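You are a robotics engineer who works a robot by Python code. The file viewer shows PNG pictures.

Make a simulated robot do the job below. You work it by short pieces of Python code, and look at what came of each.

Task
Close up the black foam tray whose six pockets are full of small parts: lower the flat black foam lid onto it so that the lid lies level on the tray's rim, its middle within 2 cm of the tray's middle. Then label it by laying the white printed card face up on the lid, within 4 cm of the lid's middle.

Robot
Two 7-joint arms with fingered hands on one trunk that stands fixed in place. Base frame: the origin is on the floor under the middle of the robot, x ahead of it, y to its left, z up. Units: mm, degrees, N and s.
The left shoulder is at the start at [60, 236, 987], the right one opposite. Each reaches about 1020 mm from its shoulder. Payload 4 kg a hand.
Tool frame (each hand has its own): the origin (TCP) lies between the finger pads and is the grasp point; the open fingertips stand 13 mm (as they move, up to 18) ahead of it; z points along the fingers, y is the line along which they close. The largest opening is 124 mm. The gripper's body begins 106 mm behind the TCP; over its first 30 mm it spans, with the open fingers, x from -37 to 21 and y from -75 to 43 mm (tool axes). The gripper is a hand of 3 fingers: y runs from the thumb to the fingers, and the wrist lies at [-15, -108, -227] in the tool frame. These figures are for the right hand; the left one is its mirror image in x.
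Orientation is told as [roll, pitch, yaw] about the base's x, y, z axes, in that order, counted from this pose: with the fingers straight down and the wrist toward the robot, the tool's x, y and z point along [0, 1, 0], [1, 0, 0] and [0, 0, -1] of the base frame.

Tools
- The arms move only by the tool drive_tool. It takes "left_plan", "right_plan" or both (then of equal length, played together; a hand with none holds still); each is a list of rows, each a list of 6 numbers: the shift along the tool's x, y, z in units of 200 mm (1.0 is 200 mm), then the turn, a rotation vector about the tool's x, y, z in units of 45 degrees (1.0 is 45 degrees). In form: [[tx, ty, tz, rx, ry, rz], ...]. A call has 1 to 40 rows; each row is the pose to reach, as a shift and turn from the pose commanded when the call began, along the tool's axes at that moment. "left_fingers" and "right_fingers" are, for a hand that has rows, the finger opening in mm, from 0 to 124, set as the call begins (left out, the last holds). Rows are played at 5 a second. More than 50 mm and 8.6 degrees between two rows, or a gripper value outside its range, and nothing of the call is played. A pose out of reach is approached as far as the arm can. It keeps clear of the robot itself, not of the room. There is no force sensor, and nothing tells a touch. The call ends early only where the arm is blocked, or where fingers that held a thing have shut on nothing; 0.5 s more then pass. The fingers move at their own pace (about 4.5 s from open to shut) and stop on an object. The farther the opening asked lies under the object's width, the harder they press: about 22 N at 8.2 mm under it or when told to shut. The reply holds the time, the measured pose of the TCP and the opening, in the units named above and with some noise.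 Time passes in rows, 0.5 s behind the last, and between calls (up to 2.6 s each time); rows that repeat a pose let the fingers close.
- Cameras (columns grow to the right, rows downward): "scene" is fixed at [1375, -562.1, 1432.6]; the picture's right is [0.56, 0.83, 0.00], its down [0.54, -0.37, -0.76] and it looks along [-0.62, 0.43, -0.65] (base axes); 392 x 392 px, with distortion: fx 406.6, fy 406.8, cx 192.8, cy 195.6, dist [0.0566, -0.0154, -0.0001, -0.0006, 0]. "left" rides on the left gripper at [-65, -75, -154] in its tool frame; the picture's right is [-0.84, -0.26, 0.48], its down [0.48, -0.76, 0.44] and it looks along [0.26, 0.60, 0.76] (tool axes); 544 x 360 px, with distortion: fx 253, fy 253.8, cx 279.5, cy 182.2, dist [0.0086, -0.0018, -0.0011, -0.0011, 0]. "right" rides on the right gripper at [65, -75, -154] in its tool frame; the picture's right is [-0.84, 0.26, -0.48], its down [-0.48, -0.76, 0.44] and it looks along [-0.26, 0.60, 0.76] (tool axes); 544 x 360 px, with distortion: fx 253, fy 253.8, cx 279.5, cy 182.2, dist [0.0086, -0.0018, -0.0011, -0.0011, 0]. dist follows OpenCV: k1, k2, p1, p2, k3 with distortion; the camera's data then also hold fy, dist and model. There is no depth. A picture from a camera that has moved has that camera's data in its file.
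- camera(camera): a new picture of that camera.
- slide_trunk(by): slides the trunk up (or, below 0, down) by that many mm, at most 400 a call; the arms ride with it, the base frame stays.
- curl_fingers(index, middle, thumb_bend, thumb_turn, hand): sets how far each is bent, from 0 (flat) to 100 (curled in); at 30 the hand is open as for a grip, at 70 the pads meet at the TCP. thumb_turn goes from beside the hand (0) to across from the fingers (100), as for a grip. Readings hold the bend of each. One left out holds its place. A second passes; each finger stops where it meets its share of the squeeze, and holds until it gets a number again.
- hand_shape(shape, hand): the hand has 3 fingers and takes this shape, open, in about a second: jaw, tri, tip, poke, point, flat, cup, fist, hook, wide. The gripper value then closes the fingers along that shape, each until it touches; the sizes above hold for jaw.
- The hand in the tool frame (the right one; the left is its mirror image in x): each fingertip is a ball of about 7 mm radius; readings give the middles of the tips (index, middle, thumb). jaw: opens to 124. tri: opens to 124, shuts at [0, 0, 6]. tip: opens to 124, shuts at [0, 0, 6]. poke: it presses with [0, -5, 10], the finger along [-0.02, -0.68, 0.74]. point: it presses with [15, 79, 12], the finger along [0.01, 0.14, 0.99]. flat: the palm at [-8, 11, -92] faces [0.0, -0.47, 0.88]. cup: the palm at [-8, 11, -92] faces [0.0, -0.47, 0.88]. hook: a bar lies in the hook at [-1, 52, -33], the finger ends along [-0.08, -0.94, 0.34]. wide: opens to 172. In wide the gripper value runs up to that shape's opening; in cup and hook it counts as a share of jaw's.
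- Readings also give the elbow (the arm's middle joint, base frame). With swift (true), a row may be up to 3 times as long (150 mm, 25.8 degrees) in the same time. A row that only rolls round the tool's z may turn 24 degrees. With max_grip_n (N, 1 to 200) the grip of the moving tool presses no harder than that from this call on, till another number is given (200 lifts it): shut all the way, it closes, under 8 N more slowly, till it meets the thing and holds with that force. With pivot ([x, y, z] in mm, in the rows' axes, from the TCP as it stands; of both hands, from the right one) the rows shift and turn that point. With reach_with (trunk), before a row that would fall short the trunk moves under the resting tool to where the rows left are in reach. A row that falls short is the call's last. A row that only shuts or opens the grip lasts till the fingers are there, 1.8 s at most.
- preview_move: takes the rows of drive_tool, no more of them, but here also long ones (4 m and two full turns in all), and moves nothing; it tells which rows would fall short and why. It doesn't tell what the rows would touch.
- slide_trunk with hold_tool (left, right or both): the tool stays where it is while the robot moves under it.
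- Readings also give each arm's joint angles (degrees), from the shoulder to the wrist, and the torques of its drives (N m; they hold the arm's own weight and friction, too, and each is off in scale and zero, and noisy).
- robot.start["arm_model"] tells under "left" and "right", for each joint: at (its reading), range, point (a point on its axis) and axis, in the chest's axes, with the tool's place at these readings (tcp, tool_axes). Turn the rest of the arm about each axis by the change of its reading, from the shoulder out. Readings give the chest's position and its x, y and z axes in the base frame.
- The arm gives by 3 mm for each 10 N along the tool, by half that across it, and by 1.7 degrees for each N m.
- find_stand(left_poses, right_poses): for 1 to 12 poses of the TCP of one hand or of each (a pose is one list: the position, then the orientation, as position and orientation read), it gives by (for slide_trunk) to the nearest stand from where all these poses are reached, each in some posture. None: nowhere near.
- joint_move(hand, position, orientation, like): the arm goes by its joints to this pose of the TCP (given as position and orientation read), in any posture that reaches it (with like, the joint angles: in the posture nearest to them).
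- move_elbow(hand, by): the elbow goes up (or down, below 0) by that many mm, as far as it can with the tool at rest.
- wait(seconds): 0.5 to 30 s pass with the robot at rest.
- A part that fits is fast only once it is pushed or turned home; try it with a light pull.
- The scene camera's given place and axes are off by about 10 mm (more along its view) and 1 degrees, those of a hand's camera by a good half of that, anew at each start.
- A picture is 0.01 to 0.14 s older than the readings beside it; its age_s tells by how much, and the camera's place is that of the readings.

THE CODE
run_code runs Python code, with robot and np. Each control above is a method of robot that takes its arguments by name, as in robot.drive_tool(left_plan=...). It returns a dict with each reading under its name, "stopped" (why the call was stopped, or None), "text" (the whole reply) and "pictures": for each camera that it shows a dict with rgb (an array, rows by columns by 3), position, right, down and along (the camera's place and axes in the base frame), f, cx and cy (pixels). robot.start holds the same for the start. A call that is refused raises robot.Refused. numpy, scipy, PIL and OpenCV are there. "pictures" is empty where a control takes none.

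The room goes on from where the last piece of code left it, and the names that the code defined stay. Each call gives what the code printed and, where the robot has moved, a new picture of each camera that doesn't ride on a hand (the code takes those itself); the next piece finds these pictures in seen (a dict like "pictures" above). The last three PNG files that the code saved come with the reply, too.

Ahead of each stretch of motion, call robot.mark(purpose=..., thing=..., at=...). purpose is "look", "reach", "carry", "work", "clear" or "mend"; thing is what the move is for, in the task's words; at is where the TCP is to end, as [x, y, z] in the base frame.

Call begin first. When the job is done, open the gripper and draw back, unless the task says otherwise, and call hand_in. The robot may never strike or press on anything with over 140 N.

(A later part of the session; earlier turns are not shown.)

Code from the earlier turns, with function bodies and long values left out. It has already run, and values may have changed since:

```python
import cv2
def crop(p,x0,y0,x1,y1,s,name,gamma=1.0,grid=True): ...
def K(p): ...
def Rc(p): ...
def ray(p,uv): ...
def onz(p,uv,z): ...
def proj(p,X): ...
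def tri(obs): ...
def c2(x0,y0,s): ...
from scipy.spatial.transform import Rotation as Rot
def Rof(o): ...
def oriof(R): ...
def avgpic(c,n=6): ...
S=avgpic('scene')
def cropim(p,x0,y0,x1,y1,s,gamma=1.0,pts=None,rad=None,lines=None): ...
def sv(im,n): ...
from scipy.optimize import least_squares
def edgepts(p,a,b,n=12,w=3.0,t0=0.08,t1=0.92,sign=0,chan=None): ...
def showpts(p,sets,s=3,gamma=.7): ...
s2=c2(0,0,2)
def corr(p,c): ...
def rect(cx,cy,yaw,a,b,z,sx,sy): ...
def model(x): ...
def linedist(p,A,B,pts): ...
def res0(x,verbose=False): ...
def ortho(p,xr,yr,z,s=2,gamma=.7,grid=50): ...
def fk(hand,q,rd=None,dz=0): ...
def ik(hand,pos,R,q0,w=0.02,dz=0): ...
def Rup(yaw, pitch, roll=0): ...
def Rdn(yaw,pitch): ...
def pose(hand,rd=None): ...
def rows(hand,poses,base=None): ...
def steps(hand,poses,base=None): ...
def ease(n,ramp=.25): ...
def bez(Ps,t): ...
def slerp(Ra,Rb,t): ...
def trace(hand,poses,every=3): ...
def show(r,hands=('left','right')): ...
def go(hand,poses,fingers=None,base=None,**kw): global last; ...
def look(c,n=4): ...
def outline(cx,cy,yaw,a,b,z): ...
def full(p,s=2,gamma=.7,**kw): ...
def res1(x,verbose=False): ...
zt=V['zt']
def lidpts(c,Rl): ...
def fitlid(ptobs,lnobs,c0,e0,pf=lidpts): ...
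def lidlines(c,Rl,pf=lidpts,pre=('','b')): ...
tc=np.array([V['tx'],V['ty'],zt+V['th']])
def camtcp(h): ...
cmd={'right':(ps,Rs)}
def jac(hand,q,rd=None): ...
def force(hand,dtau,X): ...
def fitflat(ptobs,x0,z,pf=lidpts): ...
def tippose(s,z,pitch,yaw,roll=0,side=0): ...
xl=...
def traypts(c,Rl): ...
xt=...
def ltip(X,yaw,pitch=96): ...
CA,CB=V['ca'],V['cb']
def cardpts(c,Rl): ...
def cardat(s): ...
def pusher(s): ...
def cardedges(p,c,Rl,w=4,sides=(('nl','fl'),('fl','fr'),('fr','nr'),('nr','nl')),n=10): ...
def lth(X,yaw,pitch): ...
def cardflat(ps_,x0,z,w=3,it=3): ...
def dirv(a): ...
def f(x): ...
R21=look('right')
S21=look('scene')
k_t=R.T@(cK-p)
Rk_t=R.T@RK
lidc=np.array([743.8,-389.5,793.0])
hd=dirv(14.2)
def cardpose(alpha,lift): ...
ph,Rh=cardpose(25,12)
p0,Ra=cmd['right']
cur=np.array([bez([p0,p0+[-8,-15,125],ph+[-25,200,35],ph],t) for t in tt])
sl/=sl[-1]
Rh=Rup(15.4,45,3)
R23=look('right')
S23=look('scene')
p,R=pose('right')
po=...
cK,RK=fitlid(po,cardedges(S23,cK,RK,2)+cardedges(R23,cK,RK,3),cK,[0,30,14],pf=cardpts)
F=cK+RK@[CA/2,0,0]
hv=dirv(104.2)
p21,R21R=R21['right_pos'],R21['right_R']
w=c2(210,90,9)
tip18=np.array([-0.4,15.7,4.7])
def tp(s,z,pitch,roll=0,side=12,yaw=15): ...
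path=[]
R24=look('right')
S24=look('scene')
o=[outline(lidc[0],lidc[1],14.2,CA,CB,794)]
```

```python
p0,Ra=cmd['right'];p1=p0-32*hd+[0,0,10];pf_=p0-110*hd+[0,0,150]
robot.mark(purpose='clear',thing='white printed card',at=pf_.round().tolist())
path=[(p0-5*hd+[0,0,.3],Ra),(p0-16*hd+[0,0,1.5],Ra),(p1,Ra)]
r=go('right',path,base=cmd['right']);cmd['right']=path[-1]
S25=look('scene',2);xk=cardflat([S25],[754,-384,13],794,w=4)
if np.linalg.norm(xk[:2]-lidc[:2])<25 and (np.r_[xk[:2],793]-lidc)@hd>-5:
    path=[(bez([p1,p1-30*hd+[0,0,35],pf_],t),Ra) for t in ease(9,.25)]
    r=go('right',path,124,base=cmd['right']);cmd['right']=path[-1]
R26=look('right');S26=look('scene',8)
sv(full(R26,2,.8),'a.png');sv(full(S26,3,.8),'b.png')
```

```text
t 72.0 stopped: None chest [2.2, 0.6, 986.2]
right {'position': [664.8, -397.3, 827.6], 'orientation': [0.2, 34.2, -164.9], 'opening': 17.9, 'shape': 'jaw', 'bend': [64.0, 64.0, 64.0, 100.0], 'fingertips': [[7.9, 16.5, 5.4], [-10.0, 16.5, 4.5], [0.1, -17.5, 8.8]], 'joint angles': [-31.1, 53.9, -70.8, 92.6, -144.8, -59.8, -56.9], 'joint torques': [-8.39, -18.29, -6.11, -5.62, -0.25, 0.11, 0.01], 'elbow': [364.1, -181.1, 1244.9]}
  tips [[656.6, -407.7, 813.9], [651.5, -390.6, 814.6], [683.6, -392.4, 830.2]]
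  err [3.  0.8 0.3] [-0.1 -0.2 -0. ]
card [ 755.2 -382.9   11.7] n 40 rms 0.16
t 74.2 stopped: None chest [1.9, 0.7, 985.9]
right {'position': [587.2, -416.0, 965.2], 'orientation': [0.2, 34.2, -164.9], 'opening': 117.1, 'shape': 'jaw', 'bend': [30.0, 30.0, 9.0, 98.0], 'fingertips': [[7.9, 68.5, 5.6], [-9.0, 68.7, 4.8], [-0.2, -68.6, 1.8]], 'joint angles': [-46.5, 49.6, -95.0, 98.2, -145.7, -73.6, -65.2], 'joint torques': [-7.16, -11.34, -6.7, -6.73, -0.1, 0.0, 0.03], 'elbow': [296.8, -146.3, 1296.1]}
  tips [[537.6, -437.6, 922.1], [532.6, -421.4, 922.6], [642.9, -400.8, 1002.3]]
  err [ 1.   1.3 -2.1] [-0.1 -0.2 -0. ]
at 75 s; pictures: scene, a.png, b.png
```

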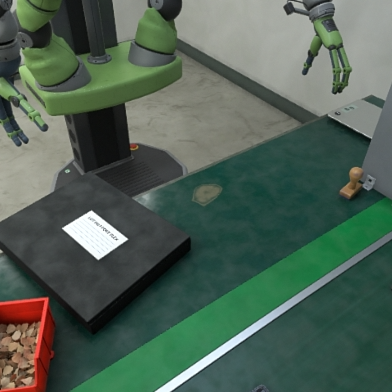

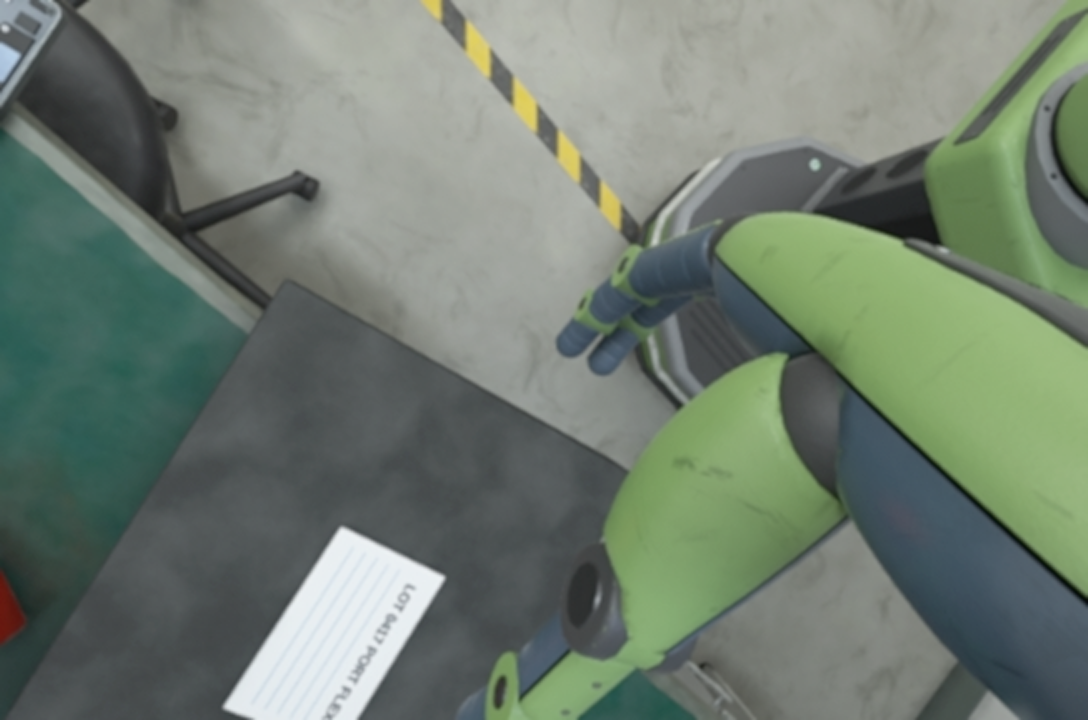

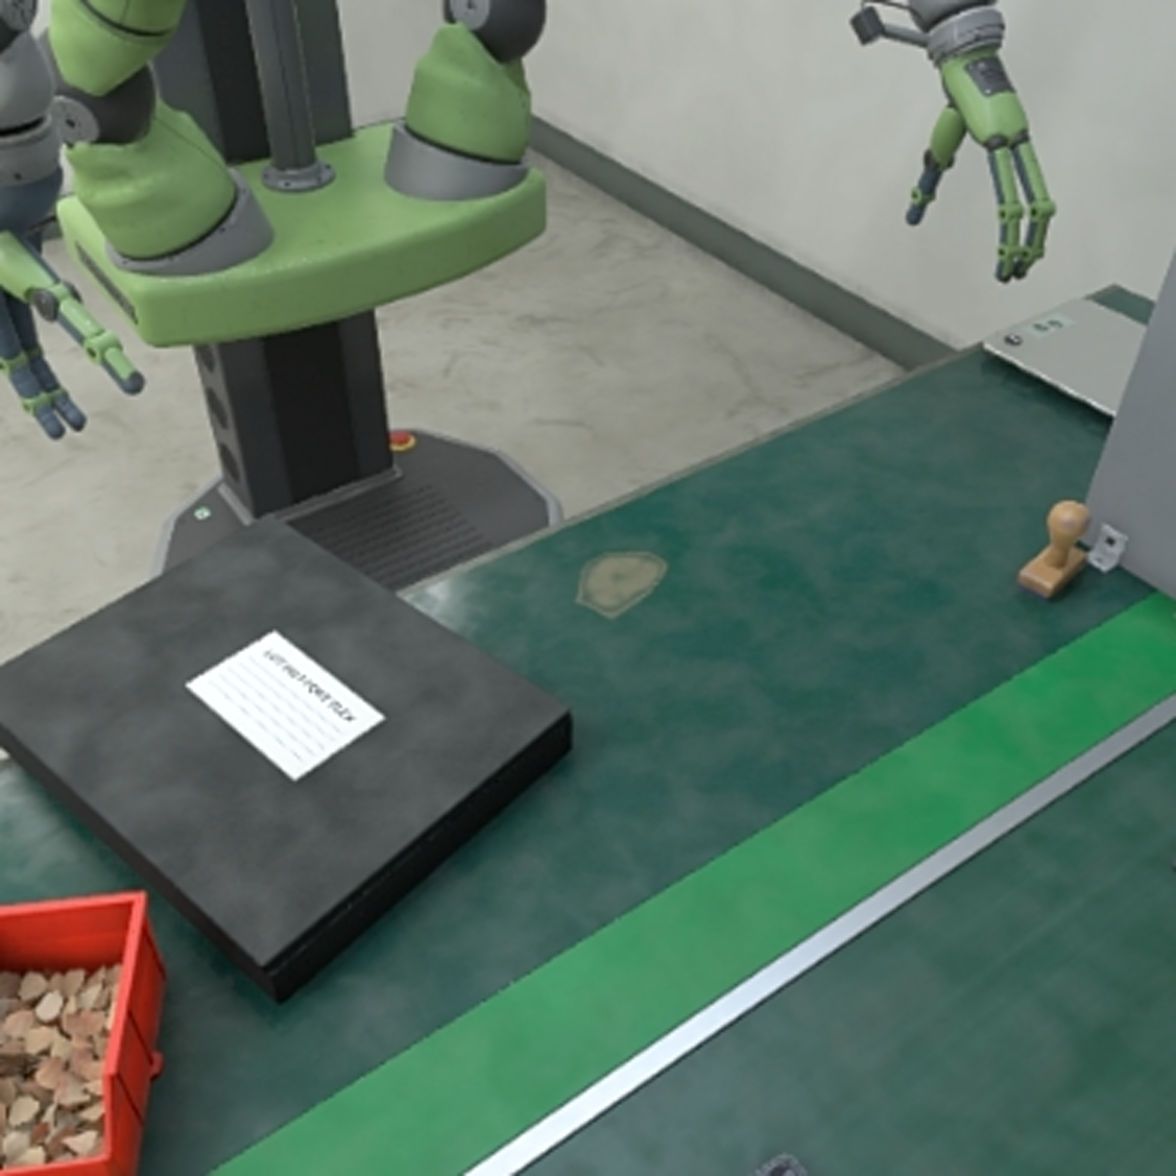

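```python
def refine(p,d,a,b,w=1.6,t0=.1,t1=.9):
    A,B=proj(p,[d[a],d[b]]);return (p,a,b,edgepts(p,A,B,12,w=w,t0=t0,t1=t1))
d=lidpts(np.r_[xl[:2],788],Rot.from_euler('z',xl[2],degrees=True).as_matrix())
lo=[refine(S26,d,'nl','fl'),refine(S26,d,'nl','nr',t1=.5),refine(S26,d,'nr','fr',t0=.42,t1=.85),refine(S26,d,'fl','fr',t1=.85),refine(R26,d,'fr','nr',4,t1=.6),refine(R26,d,'fr','fl',4,t1=.7)]
cL,RL=fitlid([],lo,np.r_[xl[:2],788],[0,0,xl[2]])
d=traypts(np.r_[xt[:2],zt],Rot.from_euler('z',xt[2],degrees=True).as_matrix())
lo=[refine(S26,d,'nl','fl',2),refine(S26,d,'fl','fr',2,t1=.8)]
s=least_squares(lambda x:np.concatenate([linedist(p,*[traypts(np.r_[x[:2],zt],Rot.from_euler('z',x[2],degrees=True).as_matrix())[k] for k in(a,b)],pts) for p,a,b,pts in lo]),xt)
xk=cardflat([S26,R26],xk,794)
print('tray',s.x.round(1),'moved',np.linalg.norm(s.x[:2]-tc[:2]).round(1),'lid-tray',np.linalg.norm(cL[:2]-s.x[:2]).round(1),'card-lid',np.linalg.norm(xk[:2]-cL[:2]).round(1))
sv(cv2.resize(np.clip(np.abs(S26['f32']-S['f32'])*3,0,255).astype(np.uint8),None,fx=2,fy=2),'a.png')
```

```text
fit [ 741.4 -392.3  786.9   -0.6    0.4  -75.9] rms 0.34 max 0.7
card [ 755.8 -383.7   11.9] n 70 rms 0.36
tray [ 747.1 -390.6  -75.7] moved 4.1 lid-tray 6.0 card-lid 16.9
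at 75 s; pictures: a.png
```

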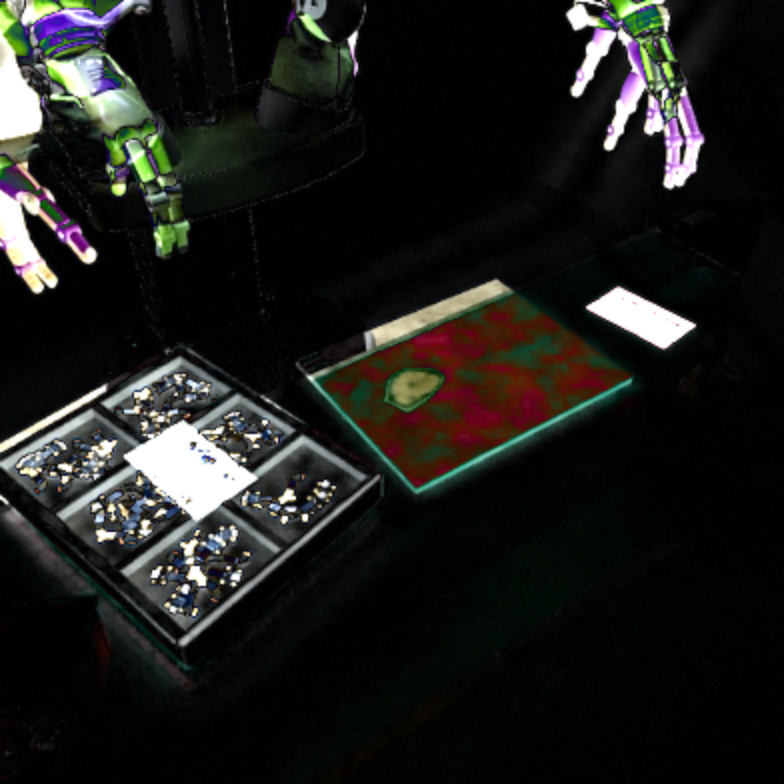

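Request:
hand_in()

```text
Handed in.
```

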